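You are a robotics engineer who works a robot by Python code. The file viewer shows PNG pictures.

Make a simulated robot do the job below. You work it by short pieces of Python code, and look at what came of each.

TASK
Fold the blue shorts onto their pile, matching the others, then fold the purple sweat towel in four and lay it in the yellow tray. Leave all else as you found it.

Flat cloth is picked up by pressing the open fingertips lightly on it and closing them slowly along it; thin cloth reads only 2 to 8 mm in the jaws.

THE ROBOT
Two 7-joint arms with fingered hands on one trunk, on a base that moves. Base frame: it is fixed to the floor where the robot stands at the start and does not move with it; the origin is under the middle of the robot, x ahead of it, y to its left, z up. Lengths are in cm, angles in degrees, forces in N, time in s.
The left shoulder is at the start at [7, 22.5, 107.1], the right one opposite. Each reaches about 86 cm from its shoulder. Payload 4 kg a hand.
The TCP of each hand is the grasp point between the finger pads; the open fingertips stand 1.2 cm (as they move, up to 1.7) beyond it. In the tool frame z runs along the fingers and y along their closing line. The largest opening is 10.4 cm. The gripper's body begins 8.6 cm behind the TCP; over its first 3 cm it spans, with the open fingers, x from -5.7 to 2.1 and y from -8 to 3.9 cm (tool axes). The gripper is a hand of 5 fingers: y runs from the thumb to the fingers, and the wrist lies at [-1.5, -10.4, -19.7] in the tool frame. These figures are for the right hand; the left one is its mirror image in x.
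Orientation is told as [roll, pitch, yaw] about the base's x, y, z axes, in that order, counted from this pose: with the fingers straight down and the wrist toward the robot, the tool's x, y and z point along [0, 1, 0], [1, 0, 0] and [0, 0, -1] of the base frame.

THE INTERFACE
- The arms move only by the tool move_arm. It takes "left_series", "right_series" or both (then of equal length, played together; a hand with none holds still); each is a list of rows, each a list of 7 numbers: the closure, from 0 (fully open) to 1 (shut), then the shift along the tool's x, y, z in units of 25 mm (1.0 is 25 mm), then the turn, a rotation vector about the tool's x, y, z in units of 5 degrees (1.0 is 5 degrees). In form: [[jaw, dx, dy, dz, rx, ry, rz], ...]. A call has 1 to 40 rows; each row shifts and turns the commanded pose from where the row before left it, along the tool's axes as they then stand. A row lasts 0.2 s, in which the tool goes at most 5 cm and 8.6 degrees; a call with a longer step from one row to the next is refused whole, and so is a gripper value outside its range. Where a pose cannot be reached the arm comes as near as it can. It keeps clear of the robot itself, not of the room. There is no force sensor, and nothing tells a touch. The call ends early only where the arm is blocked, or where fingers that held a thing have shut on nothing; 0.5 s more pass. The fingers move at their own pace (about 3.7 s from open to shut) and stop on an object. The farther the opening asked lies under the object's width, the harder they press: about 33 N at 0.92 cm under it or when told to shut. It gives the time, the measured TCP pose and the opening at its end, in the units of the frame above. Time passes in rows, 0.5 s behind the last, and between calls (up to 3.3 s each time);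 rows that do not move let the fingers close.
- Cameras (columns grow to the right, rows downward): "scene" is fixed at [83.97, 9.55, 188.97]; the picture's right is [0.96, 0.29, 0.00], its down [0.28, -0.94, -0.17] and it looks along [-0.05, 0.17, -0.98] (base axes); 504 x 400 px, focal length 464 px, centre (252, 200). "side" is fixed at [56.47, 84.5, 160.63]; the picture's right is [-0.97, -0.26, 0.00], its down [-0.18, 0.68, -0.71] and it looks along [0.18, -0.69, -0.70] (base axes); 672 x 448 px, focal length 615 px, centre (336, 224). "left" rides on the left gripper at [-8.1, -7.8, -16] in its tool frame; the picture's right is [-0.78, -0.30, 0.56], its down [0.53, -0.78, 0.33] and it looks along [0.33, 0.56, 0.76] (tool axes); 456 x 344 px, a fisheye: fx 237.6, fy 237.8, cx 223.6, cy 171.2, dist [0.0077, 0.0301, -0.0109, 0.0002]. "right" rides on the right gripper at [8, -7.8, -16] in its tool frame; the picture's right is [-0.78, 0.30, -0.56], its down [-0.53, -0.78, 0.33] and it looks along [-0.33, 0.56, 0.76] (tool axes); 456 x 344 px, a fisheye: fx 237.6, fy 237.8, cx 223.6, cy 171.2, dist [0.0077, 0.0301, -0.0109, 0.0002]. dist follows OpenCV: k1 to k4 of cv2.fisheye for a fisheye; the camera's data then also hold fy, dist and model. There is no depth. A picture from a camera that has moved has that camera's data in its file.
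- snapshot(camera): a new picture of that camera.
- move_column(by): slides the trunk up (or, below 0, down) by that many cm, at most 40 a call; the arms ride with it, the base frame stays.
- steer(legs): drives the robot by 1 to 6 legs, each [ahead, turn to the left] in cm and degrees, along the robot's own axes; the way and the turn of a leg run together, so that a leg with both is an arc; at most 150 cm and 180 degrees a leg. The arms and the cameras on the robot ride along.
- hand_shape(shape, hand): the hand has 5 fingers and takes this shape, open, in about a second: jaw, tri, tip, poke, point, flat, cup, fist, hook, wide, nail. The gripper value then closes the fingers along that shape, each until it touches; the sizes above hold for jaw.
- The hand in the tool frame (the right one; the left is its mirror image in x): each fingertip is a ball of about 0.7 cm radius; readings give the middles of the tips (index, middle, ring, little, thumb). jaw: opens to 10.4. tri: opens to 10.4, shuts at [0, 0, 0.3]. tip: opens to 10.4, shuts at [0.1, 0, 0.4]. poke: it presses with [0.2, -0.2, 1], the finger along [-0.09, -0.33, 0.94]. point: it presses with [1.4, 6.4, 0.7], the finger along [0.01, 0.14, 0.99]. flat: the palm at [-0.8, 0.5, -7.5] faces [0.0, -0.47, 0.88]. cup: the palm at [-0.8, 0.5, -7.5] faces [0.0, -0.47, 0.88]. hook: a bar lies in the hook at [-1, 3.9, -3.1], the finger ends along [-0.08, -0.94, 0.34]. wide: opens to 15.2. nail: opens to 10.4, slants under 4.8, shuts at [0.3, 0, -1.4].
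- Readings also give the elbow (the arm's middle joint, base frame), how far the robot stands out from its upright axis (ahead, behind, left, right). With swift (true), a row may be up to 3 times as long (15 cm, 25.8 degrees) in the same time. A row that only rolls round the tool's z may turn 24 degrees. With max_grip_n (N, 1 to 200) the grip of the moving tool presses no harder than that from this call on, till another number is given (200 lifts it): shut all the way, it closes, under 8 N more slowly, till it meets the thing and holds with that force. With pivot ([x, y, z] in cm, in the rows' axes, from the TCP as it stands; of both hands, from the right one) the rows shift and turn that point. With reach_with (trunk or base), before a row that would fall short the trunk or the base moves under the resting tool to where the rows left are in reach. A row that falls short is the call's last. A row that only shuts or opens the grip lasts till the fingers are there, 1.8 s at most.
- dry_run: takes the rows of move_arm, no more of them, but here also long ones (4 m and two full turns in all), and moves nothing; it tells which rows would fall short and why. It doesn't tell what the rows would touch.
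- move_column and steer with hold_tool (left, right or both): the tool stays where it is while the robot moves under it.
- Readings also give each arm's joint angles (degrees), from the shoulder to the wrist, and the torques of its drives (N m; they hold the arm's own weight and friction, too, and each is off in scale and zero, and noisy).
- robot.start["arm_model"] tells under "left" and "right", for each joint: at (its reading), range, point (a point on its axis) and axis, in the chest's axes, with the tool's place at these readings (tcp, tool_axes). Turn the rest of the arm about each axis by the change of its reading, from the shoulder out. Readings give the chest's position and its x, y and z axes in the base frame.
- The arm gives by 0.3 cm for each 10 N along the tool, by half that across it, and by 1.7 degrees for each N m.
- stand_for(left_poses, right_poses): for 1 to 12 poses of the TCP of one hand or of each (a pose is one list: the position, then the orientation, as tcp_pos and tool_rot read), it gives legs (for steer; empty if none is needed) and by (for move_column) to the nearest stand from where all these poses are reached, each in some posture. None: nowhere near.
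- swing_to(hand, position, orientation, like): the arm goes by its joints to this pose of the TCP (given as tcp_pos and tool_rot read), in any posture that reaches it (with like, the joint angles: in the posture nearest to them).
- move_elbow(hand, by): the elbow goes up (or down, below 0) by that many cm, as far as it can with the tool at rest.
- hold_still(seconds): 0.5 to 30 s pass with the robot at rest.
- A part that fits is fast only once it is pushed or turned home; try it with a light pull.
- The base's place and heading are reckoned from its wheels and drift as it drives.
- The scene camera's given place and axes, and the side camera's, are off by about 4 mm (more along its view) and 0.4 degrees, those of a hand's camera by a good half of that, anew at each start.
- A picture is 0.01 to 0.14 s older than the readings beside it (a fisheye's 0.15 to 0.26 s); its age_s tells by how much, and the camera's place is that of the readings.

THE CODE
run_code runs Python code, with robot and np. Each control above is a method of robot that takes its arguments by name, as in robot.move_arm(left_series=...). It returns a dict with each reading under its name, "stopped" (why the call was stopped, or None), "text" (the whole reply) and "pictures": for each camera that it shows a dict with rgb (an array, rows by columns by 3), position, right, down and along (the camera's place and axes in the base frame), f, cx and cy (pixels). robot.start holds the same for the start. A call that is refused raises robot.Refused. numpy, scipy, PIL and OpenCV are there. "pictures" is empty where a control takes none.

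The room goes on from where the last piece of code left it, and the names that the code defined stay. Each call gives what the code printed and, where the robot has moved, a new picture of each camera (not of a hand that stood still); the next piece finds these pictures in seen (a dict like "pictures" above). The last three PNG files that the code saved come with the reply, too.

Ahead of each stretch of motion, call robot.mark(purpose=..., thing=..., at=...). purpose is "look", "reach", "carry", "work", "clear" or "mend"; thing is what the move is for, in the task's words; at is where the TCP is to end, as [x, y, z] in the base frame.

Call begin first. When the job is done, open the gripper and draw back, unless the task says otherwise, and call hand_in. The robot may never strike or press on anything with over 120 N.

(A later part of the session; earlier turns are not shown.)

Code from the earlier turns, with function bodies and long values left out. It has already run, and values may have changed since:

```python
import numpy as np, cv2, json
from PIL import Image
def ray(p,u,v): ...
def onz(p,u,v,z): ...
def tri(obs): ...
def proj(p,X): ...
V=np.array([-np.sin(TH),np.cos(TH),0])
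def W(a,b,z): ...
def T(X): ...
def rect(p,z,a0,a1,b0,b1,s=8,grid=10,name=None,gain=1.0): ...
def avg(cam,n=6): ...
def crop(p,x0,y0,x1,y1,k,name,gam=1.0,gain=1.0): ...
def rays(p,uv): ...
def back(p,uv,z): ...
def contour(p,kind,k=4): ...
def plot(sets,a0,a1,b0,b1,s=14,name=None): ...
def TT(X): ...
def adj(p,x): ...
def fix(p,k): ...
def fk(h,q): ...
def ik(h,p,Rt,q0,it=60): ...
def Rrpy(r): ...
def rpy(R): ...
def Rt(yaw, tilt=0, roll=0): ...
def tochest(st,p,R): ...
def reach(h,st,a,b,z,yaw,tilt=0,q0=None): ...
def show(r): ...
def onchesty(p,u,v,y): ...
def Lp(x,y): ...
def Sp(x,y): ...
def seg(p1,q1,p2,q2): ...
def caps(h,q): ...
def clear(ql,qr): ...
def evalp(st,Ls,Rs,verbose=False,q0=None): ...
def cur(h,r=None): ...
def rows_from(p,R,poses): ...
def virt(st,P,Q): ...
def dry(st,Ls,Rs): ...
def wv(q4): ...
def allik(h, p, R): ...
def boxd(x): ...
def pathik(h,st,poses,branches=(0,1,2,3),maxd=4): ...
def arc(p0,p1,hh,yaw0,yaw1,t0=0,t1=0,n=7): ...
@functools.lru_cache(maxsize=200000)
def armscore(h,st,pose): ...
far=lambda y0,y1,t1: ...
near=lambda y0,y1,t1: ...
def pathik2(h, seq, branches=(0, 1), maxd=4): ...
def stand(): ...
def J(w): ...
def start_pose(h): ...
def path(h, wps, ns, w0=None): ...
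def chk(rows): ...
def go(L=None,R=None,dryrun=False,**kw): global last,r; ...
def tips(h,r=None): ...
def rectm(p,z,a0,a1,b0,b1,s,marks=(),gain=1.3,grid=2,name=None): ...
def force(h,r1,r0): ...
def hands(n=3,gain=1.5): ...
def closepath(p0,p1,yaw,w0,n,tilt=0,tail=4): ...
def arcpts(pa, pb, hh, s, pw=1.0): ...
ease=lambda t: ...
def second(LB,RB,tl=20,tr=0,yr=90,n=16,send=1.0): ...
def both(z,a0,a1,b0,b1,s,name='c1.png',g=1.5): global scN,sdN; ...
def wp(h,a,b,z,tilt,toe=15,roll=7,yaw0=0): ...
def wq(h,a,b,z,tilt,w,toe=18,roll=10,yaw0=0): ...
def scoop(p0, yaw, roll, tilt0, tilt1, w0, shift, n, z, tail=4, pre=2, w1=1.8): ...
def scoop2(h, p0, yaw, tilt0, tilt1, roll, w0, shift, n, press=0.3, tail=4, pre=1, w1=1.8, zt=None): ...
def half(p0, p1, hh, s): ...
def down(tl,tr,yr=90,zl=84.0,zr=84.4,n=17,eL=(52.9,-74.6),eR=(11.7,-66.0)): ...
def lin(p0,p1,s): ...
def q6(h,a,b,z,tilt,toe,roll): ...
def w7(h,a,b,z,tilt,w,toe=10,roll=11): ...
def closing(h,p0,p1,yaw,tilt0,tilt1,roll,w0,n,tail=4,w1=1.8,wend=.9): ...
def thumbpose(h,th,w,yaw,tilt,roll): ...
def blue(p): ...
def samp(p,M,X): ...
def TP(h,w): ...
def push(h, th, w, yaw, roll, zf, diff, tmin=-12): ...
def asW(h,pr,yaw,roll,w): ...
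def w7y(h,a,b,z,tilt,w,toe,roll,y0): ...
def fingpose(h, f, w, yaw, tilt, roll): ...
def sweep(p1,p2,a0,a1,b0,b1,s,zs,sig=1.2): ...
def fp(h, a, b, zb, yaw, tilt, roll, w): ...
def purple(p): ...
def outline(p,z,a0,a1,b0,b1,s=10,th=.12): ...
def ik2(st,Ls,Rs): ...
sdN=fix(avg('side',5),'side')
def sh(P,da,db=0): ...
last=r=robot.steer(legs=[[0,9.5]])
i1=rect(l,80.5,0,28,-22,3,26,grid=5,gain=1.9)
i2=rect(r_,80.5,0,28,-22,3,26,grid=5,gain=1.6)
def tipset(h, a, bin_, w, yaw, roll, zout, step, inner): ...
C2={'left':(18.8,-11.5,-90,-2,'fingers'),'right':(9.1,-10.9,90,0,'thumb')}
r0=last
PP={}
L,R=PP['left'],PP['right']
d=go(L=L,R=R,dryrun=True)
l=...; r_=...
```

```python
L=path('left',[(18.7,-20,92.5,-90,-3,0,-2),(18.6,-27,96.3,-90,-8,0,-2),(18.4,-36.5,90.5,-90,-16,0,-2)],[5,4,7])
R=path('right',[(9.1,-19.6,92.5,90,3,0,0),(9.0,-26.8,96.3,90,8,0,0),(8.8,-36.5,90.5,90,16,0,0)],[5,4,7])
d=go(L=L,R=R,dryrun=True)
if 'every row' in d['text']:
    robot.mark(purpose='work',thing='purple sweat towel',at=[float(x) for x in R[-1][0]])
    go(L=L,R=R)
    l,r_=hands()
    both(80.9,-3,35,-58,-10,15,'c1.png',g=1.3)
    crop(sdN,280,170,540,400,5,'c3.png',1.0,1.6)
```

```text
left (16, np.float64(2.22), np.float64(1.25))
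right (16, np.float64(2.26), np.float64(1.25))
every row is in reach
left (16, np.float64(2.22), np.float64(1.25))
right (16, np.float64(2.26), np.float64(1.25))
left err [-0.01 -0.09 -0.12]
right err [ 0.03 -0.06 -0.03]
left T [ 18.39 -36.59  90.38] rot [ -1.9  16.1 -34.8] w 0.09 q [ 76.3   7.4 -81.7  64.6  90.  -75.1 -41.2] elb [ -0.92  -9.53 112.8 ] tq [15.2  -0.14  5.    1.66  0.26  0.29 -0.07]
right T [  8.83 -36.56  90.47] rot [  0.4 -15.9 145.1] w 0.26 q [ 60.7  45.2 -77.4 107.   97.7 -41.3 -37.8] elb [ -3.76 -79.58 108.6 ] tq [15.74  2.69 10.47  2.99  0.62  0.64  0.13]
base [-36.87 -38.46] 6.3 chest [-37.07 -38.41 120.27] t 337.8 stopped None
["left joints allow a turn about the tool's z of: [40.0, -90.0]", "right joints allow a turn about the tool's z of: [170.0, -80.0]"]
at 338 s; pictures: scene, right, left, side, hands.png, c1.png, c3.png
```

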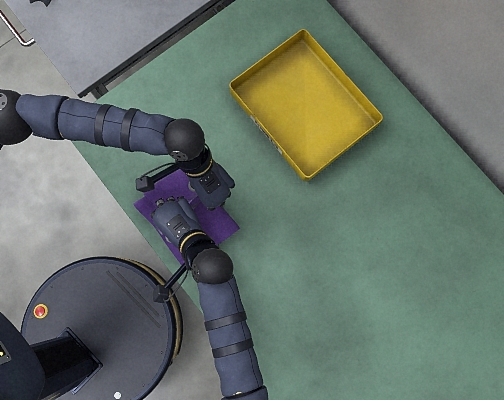

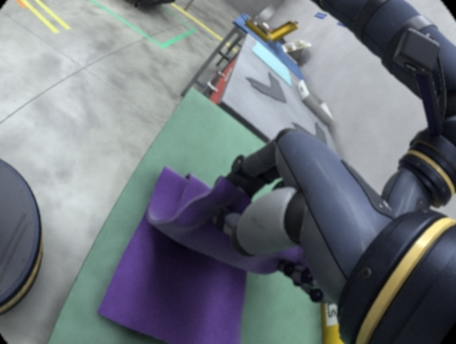

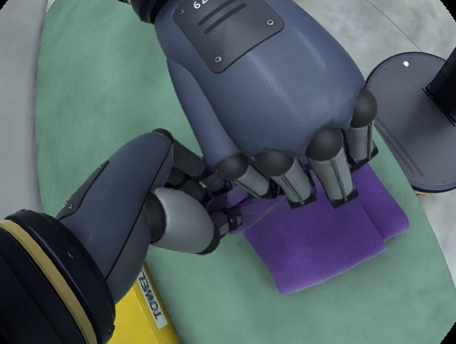

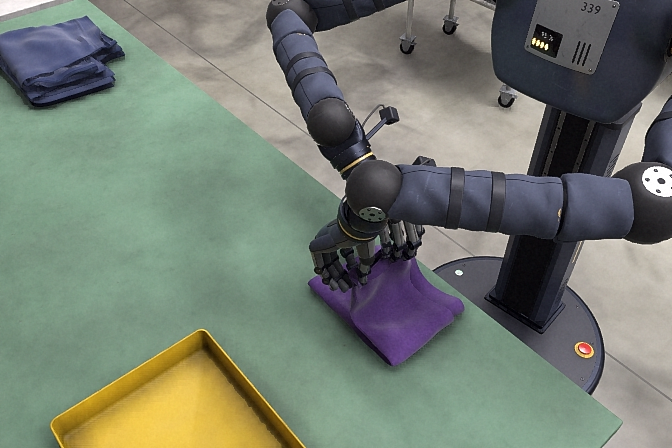

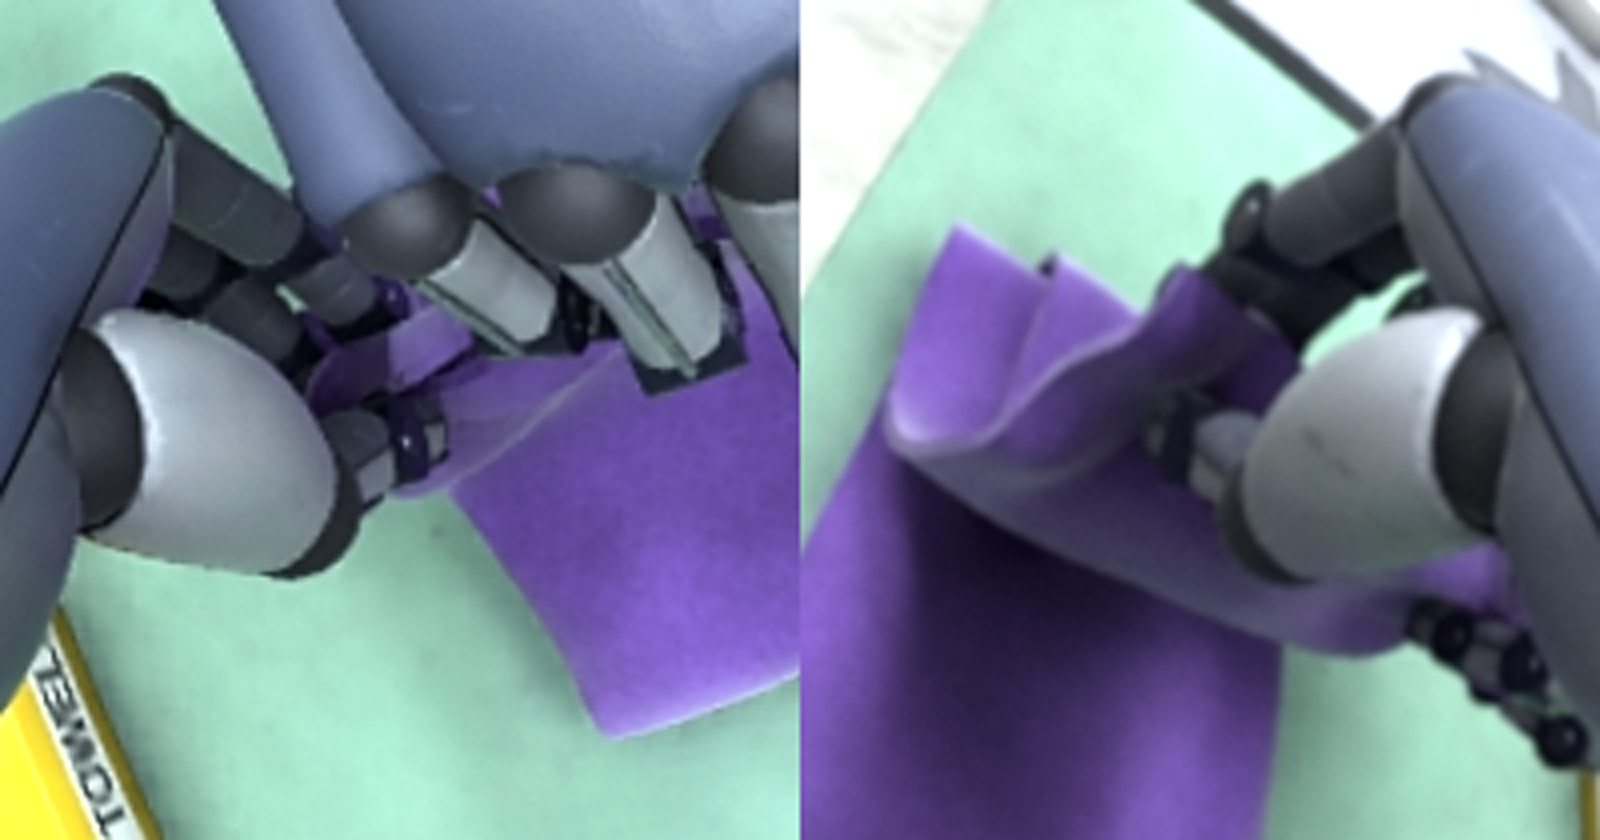

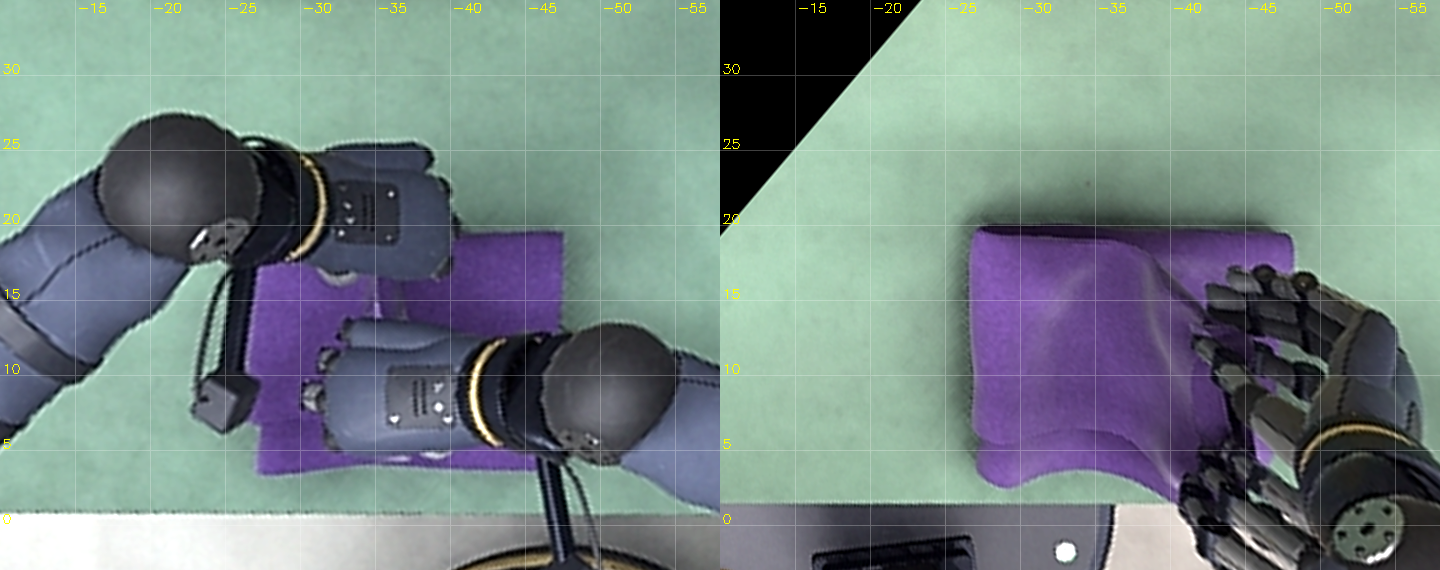

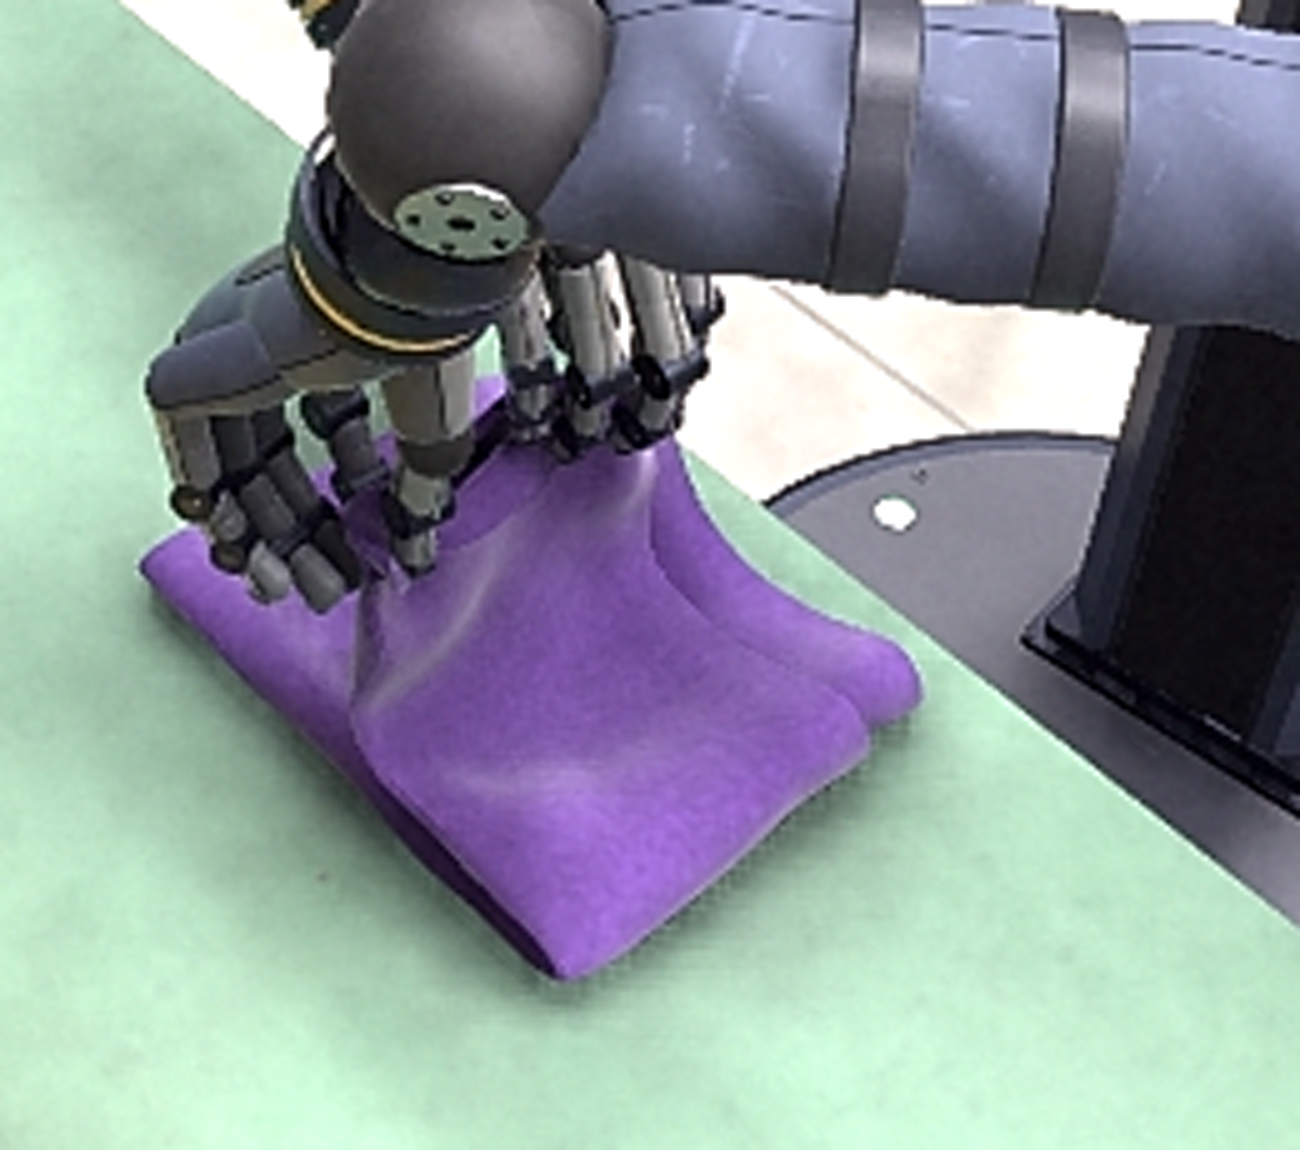

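```python
L=path('left',[(18.5,-40.5,86.6,-90,-23,0,-2),(18.5,-43.8,83.2,-90,-28,0,-2)],[4,5])
R=path('right',[(8.9,-40.5,86.6,90,23,0,0),(8.9,-43.8,83.2,90,28,0,0)],[4,5])
d=go(L=L,R=R,dryrun=True)
if 'every row' in d['text']:
    robot.mark(purpose='work',thing='purple sweat towel',at=[float(x) for x in R[-1][0]])
    go(L=L,R=R)
    l,r_=hands()
    both(81,-3,30,-58,-18,18,'c1.png',g=1.3)
    crop(sdN,270,170,530,400,5,'c3.png',1.0,1.6)
```

```text
left (9, np.float64(1.56), np.float64(1.75))
right (9, np.float64(1.56), np.float64(1.75))
every row is in reach
left (9, np.float64(1.56), np.float64(1.75))
right (9, np.float64(1.56), np.float64(1.75))
left err [ 0.01 -0.01 -0.17]
right err [ 0.04 -0.06 -0.02]
left T [ 18.51 -43.81  83.03] rot [ -2.   28.1 -34.9] w 0.09 q [ 72.8 -16.3 -88.5  35.   82.9 -75.  -44.5] elb [ -1.8  -23.17 111.1 ] tq [14.63 -1.99  2.96  1.28 -0.06  0.24 -0.11]
right T [  8.94 -43.86  83.18] rot [  0.  -28.2 145.3] w 0.07 q [ 38.3  52.2 -64.3  96.9 125.7 -41.6 -82. ] elb [-10.98 -83.38 103.7 ] tq [12.8   7.57  8.44  3.99  0.82  0.03  0.1 ]
base [-36.87 -38.46] 6.3 chest [-37.1  -38.42 120.18] t 340.6 stopped None
["left joints allow a turn about the tool's z of: [0.0, -90.0]", "right joints allow a turn about the tool's z of: [30.0, -80.0]"]
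at 341 s; pictures: scene, right, left, side, hands.png, c1.png, c3.png
```

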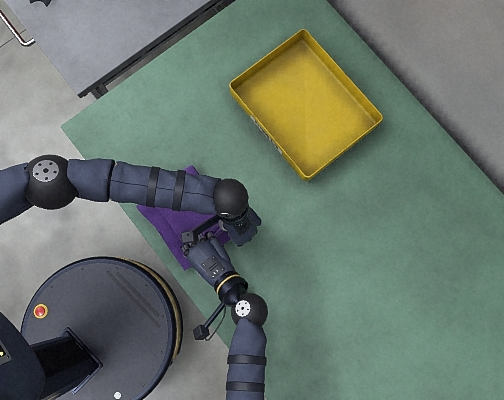

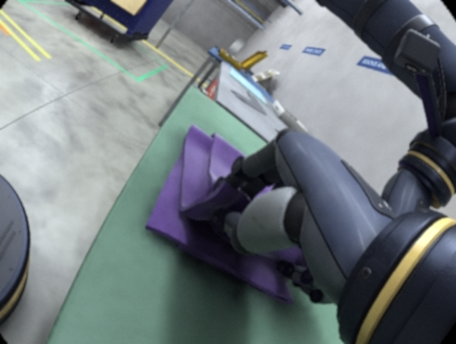

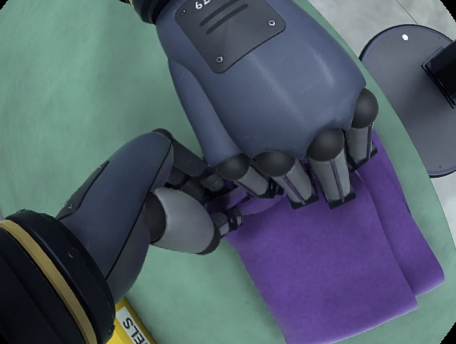

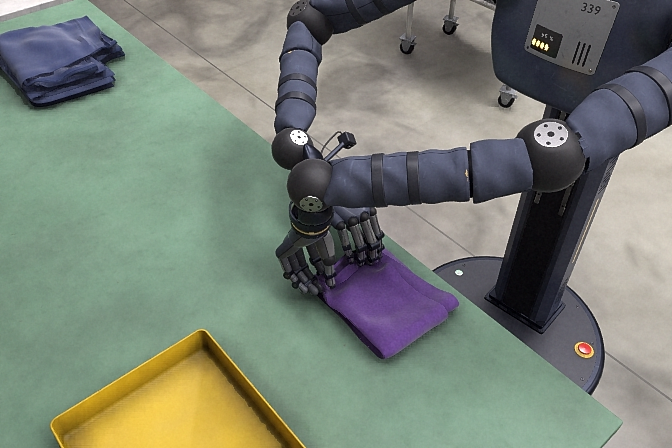

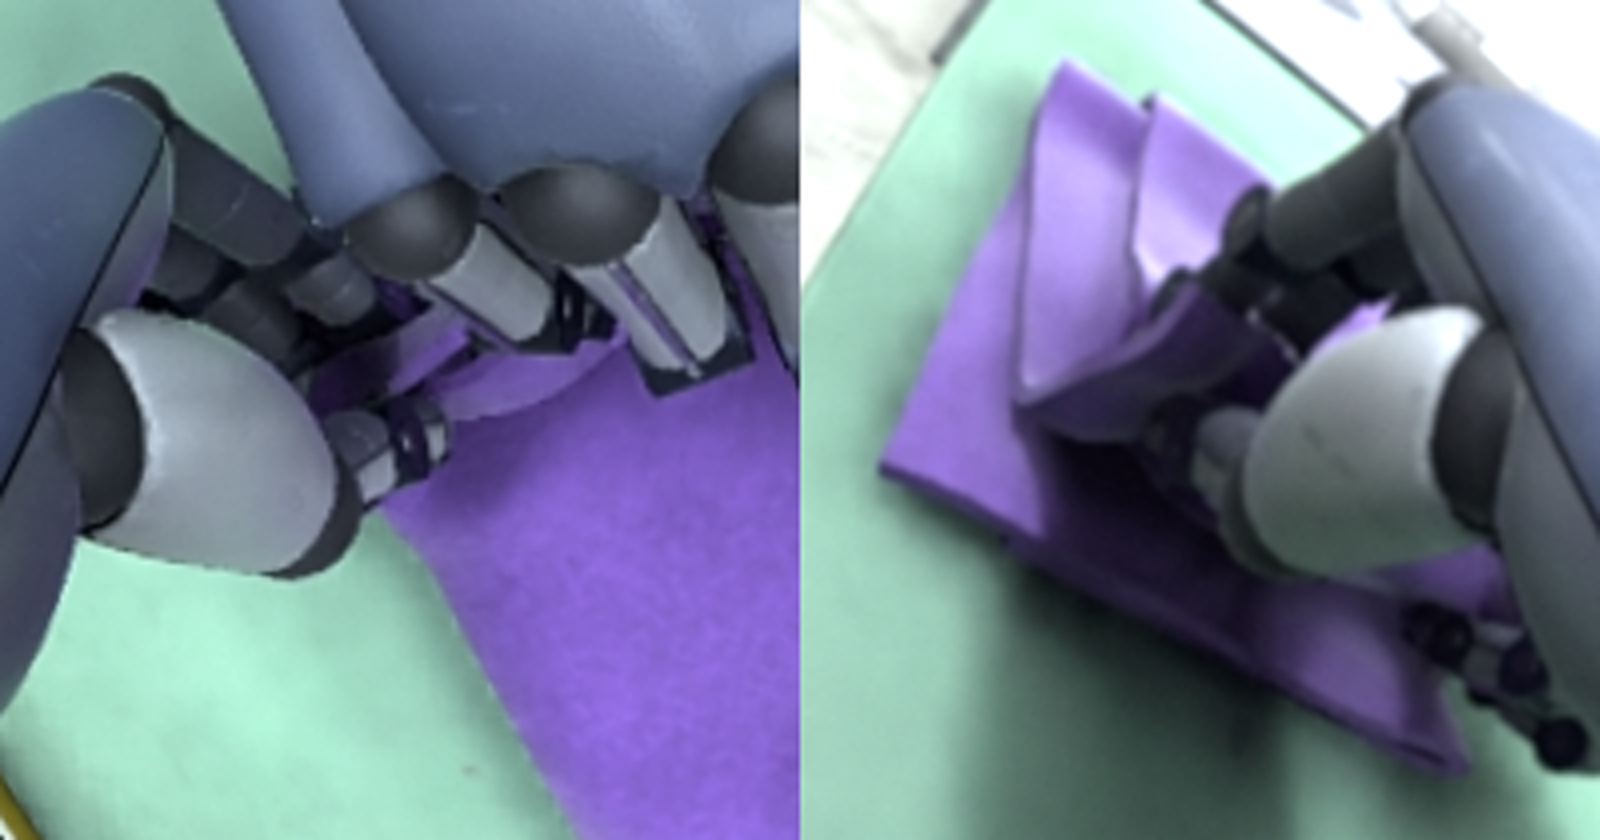

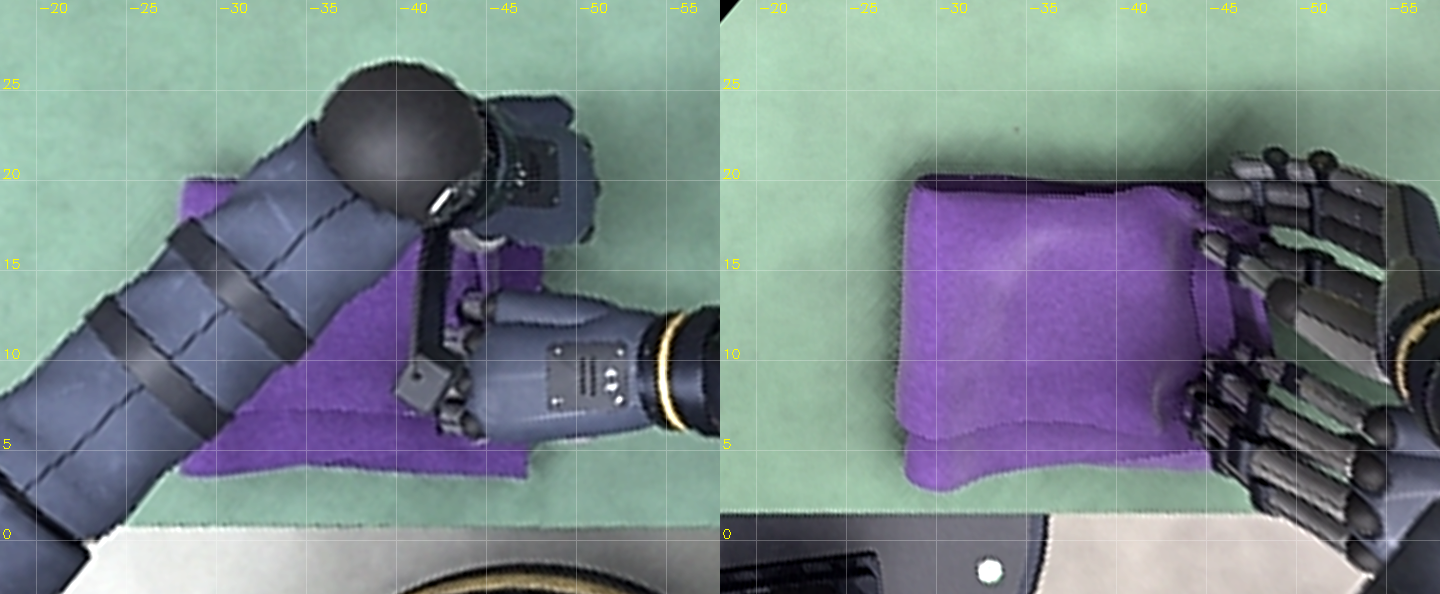

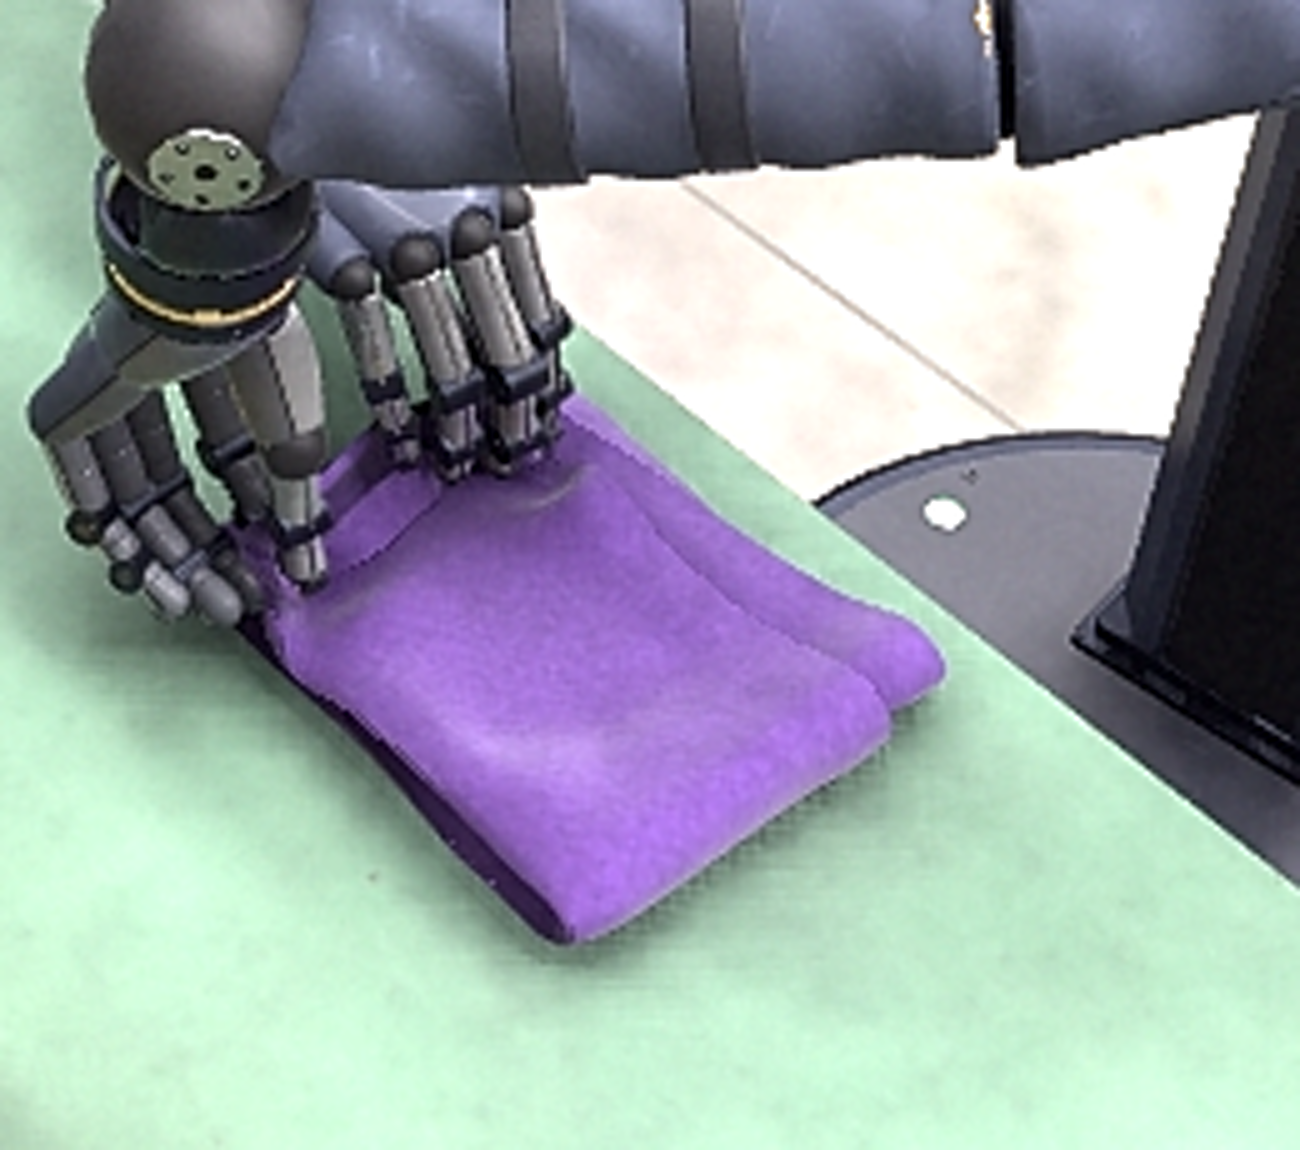

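```python
import inspect
print(cur('left'),cur('right'))
```

```text
(array([74.54, 22.6 , 83.03]), array([[ 0.56,  0.72, -0.41],
       [ 0.83, -0.5 ,  0.24],
       [-0.03, -0.47, -0.88]])) (array([69.12, 14.71, 83.18]), array([[-0.57, -0.72, -0.39],
       [-0.82,  0.5 ,  0.27],
       [ 0.  ,  0.47, -0.88]]))
at 341 s; pictures: none, as the robot has not moved
```

```python
both(81.5,-5,35,-60,-15,16,'c1.png')
l,rr=hands()
print(tips.__doc__)
print({k:last[k] for k in last if 'tip' in k})
p=robot.snapshot(camera='side')
print(p.keys())
Image.fromarray(np.clip(sdN['rgb']*1.3,0,255).astype(np.uint8)).resize((1344,896),Image.BICUBIC).save('side.png')
```

```text
None
{'left_fingertips': [[-0.55, 1.15, 0.57], [1.32, 0.74, 0.45], [2.67, 0.17, -0.07], [4.29, 0.4, -1.17], [-0.21, -0.55, 0.17]], 'right_fingertips': [[0.71, 1.14, 0.49], [-1.41, 1.11, 0.58], [-2.89, 0.47, 0.08], [-4.29, 0.42, -1.13], [-0.26, -0.17, 0.03]]}
dict_keys(['stopped', 'text', 'taken', 'pictures'])
at 341 s; pictures: c1.png, hands.png, side.png
```

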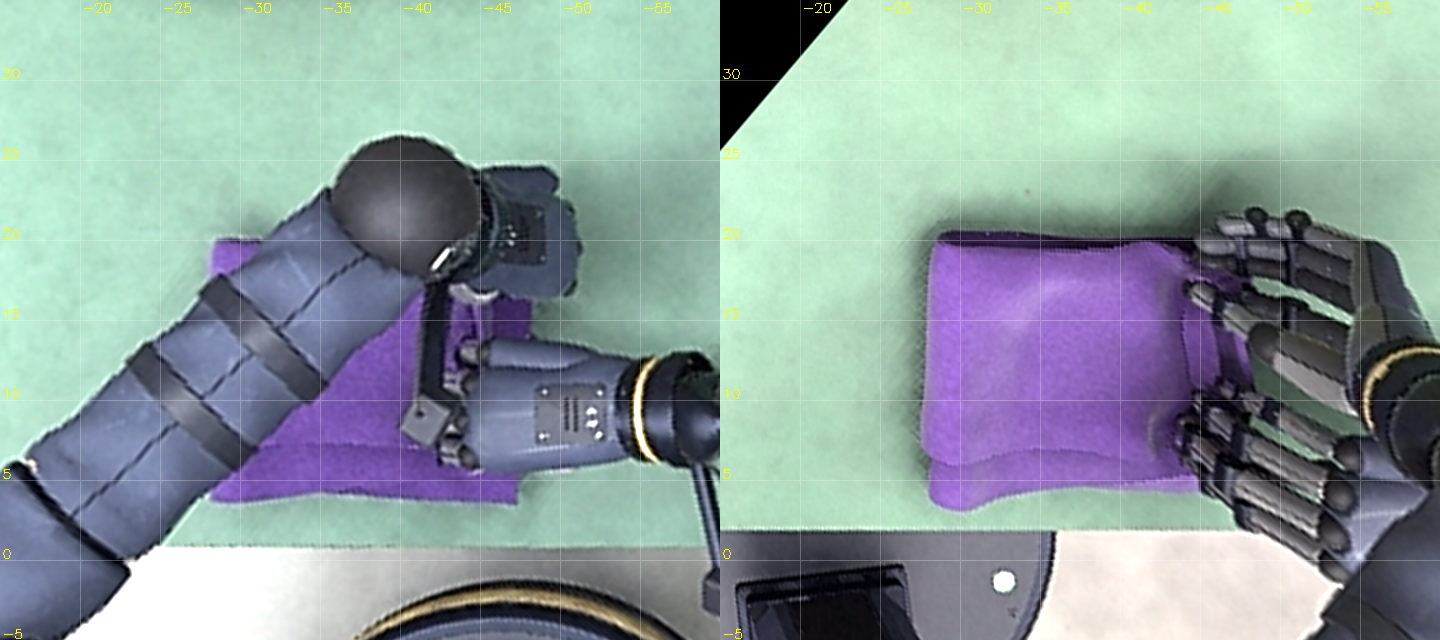

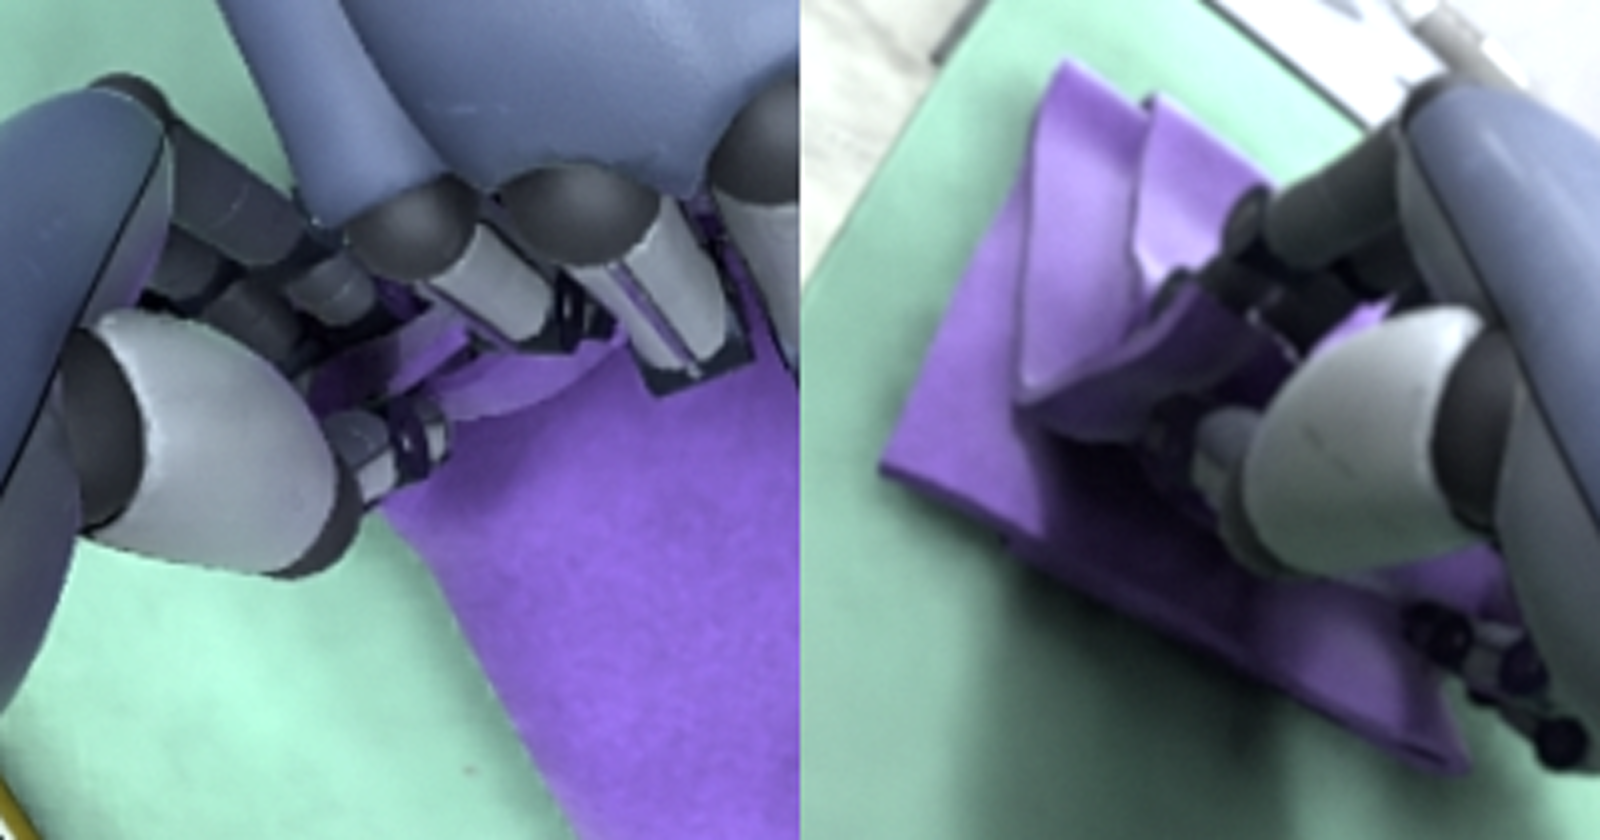

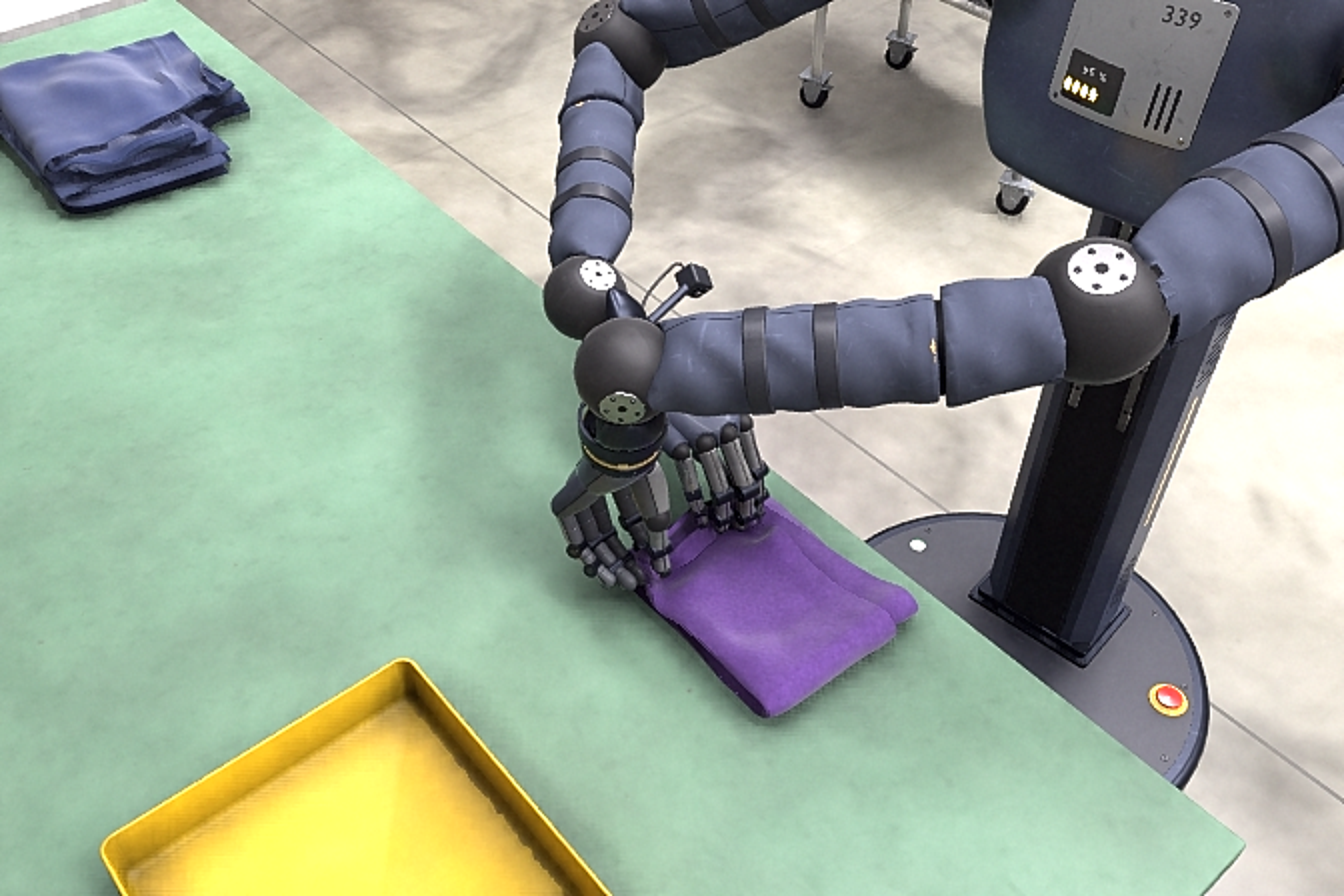

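```python
print(tips('left'));print(tips('right'))
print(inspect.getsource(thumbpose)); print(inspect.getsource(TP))
def tipsat(h,w):
    return TT(W(*w[:3])+TP(h,w[5])@Rt(w[3],w[4],w[6] if len(w)>6 else 0).T)
Lw=[(18.5,-44.4,83.7,-90,-24,3.6,-2),(18.5,-46.6,84.0,-88,-15,5.0,-2),(19,-47,88,-80,-8,5.5,0),(22,-30,93,-10,0,7,-8)]
Rw=[(8.9,-44.5,83.8,90,25,3.6,0),(8.9,-47.0,84.2,88,20,5.0,0),(9.5,-49.5,88,80,12,5.5,0),(21,-52,93,10,0,7,8)]
for w in Lw: print('L',tipsat('left',w).round(1).tolist())
for w in Rw: print('R',tipsat('right',w).round(1).tolist())
ns=[6,3,3,10]
L=path('left',Lw,ns);R=path('right',Rw,ns)
d=go(L=L,R=R,dryrun=True)
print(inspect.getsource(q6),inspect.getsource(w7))
```

```text
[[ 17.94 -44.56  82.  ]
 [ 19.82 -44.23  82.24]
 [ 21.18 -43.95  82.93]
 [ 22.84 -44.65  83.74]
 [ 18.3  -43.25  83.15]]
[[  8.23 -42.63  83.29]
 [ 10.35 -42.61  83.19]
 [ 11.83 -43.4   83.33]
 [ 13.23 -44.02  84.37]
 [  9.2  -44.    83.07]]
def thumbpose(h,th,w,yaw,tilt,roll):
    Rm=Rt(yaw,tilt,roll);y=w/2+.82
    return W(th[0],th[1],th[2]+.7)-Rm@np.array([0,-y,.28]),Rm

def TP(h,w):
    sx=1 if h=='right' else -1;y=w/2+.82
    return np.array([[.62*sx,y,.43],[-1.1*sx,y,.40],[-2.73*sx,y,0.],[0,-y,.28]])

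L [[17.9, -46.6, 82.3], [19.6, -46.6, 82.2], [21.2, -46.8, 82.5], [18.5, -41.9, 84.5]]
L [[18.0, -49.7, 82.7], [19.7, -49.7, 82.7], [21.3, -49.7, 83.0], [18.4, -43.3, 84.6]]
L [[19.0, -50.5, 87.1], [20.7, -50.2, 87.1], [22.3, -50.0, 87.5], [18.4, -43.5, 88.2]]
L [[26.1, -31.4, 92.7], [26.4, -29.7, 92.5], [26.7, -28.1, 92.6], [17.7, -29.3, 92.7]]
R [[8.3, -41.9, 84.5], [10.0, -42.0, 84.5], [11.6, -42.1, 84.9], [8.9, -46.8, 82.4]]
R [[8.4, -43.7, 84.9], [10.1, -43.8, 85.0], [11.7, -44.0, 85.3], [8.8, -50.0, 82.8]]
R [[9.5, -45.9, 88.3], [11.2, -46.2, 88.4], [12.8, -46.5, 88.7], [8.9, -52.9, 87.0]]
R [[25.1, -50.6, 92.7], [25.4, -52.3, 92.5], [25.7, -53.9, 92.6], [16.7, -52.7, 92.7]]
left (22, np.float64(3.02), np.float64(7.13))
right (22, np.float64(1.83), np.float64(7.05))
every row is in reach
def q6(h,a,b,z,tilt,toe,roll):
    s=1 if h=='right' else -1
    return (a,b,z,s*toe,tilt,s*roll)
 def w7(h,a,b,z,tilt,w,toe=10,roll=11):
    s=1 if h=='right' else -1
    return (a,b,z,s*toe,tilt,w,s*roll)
at 341 s; pictures: scene, side
```

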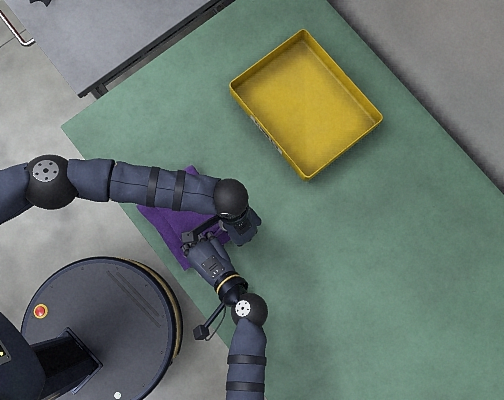

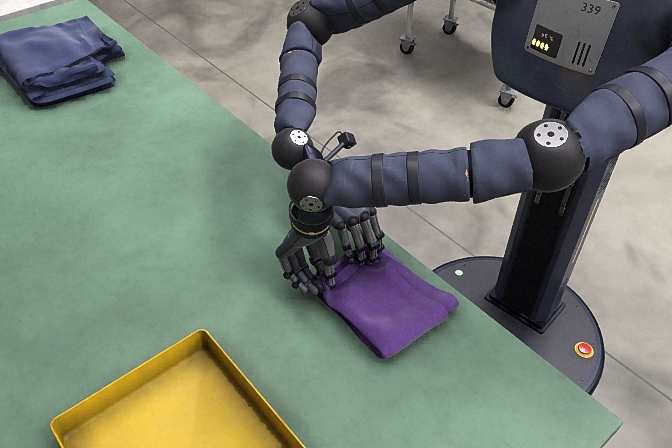

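```python
robot.mark(purpose='clear',thing='purple sweat towel',at=list(W(*Lw[1][:3])))
L=path('left',Lw[:2],[7,4]);R=path('right',Rw[:2],[7,4])
r=go(L=L,R=R)
both(81.5,-5,35,-60,-15,16,'c1.png')
l,rr=hands()
crop(sdN,250,220,480,380,6,'side.png',1,1.4)
```

```text
left (11, np.float64(0.72), np.float64(2.3))
right (11, np.float64(0.82), np.float64(1.35))
left err [ 0.07  0.04 -0.17]
right err [-0.01 -0.12  0.  ]
left T [ 18.57 -46.56  83.83] rot [ -2.2  15.2 -33. ] w 4.91 q [ 71.4 -11.  -84.5  42.3  87.7 -67.7 -44. ] elb [ -1.41 -20.22 110.2 ] tq [14.36 -2.66  4.06  1.81  0.5   0.28 -0.07]
right T [  8.89 -47.12  84.2 ] rot [ -0.1 -20.1 142.9] w 4.84 q [ 43.7  58.  -68.4 102.8 116.6 -40.1 -69.3] elb [-11.19 -85.35 107.  ] tq [13.83  8.25  9.94  4.24  0.76  0.44  0.11]
base [-36.87 -38.46] 6.3 chest [-37.08 -38.44 120.22] t 343.3 stopped None
["left joints allow a turn about the tool's z of: [10.0, -100.0]", "right joints allow a turn about the tool's z of: [20.0, -100.0]"]
at 343 s; pictures: scene, right, left, side, c1.png, hands.png, side.png
```

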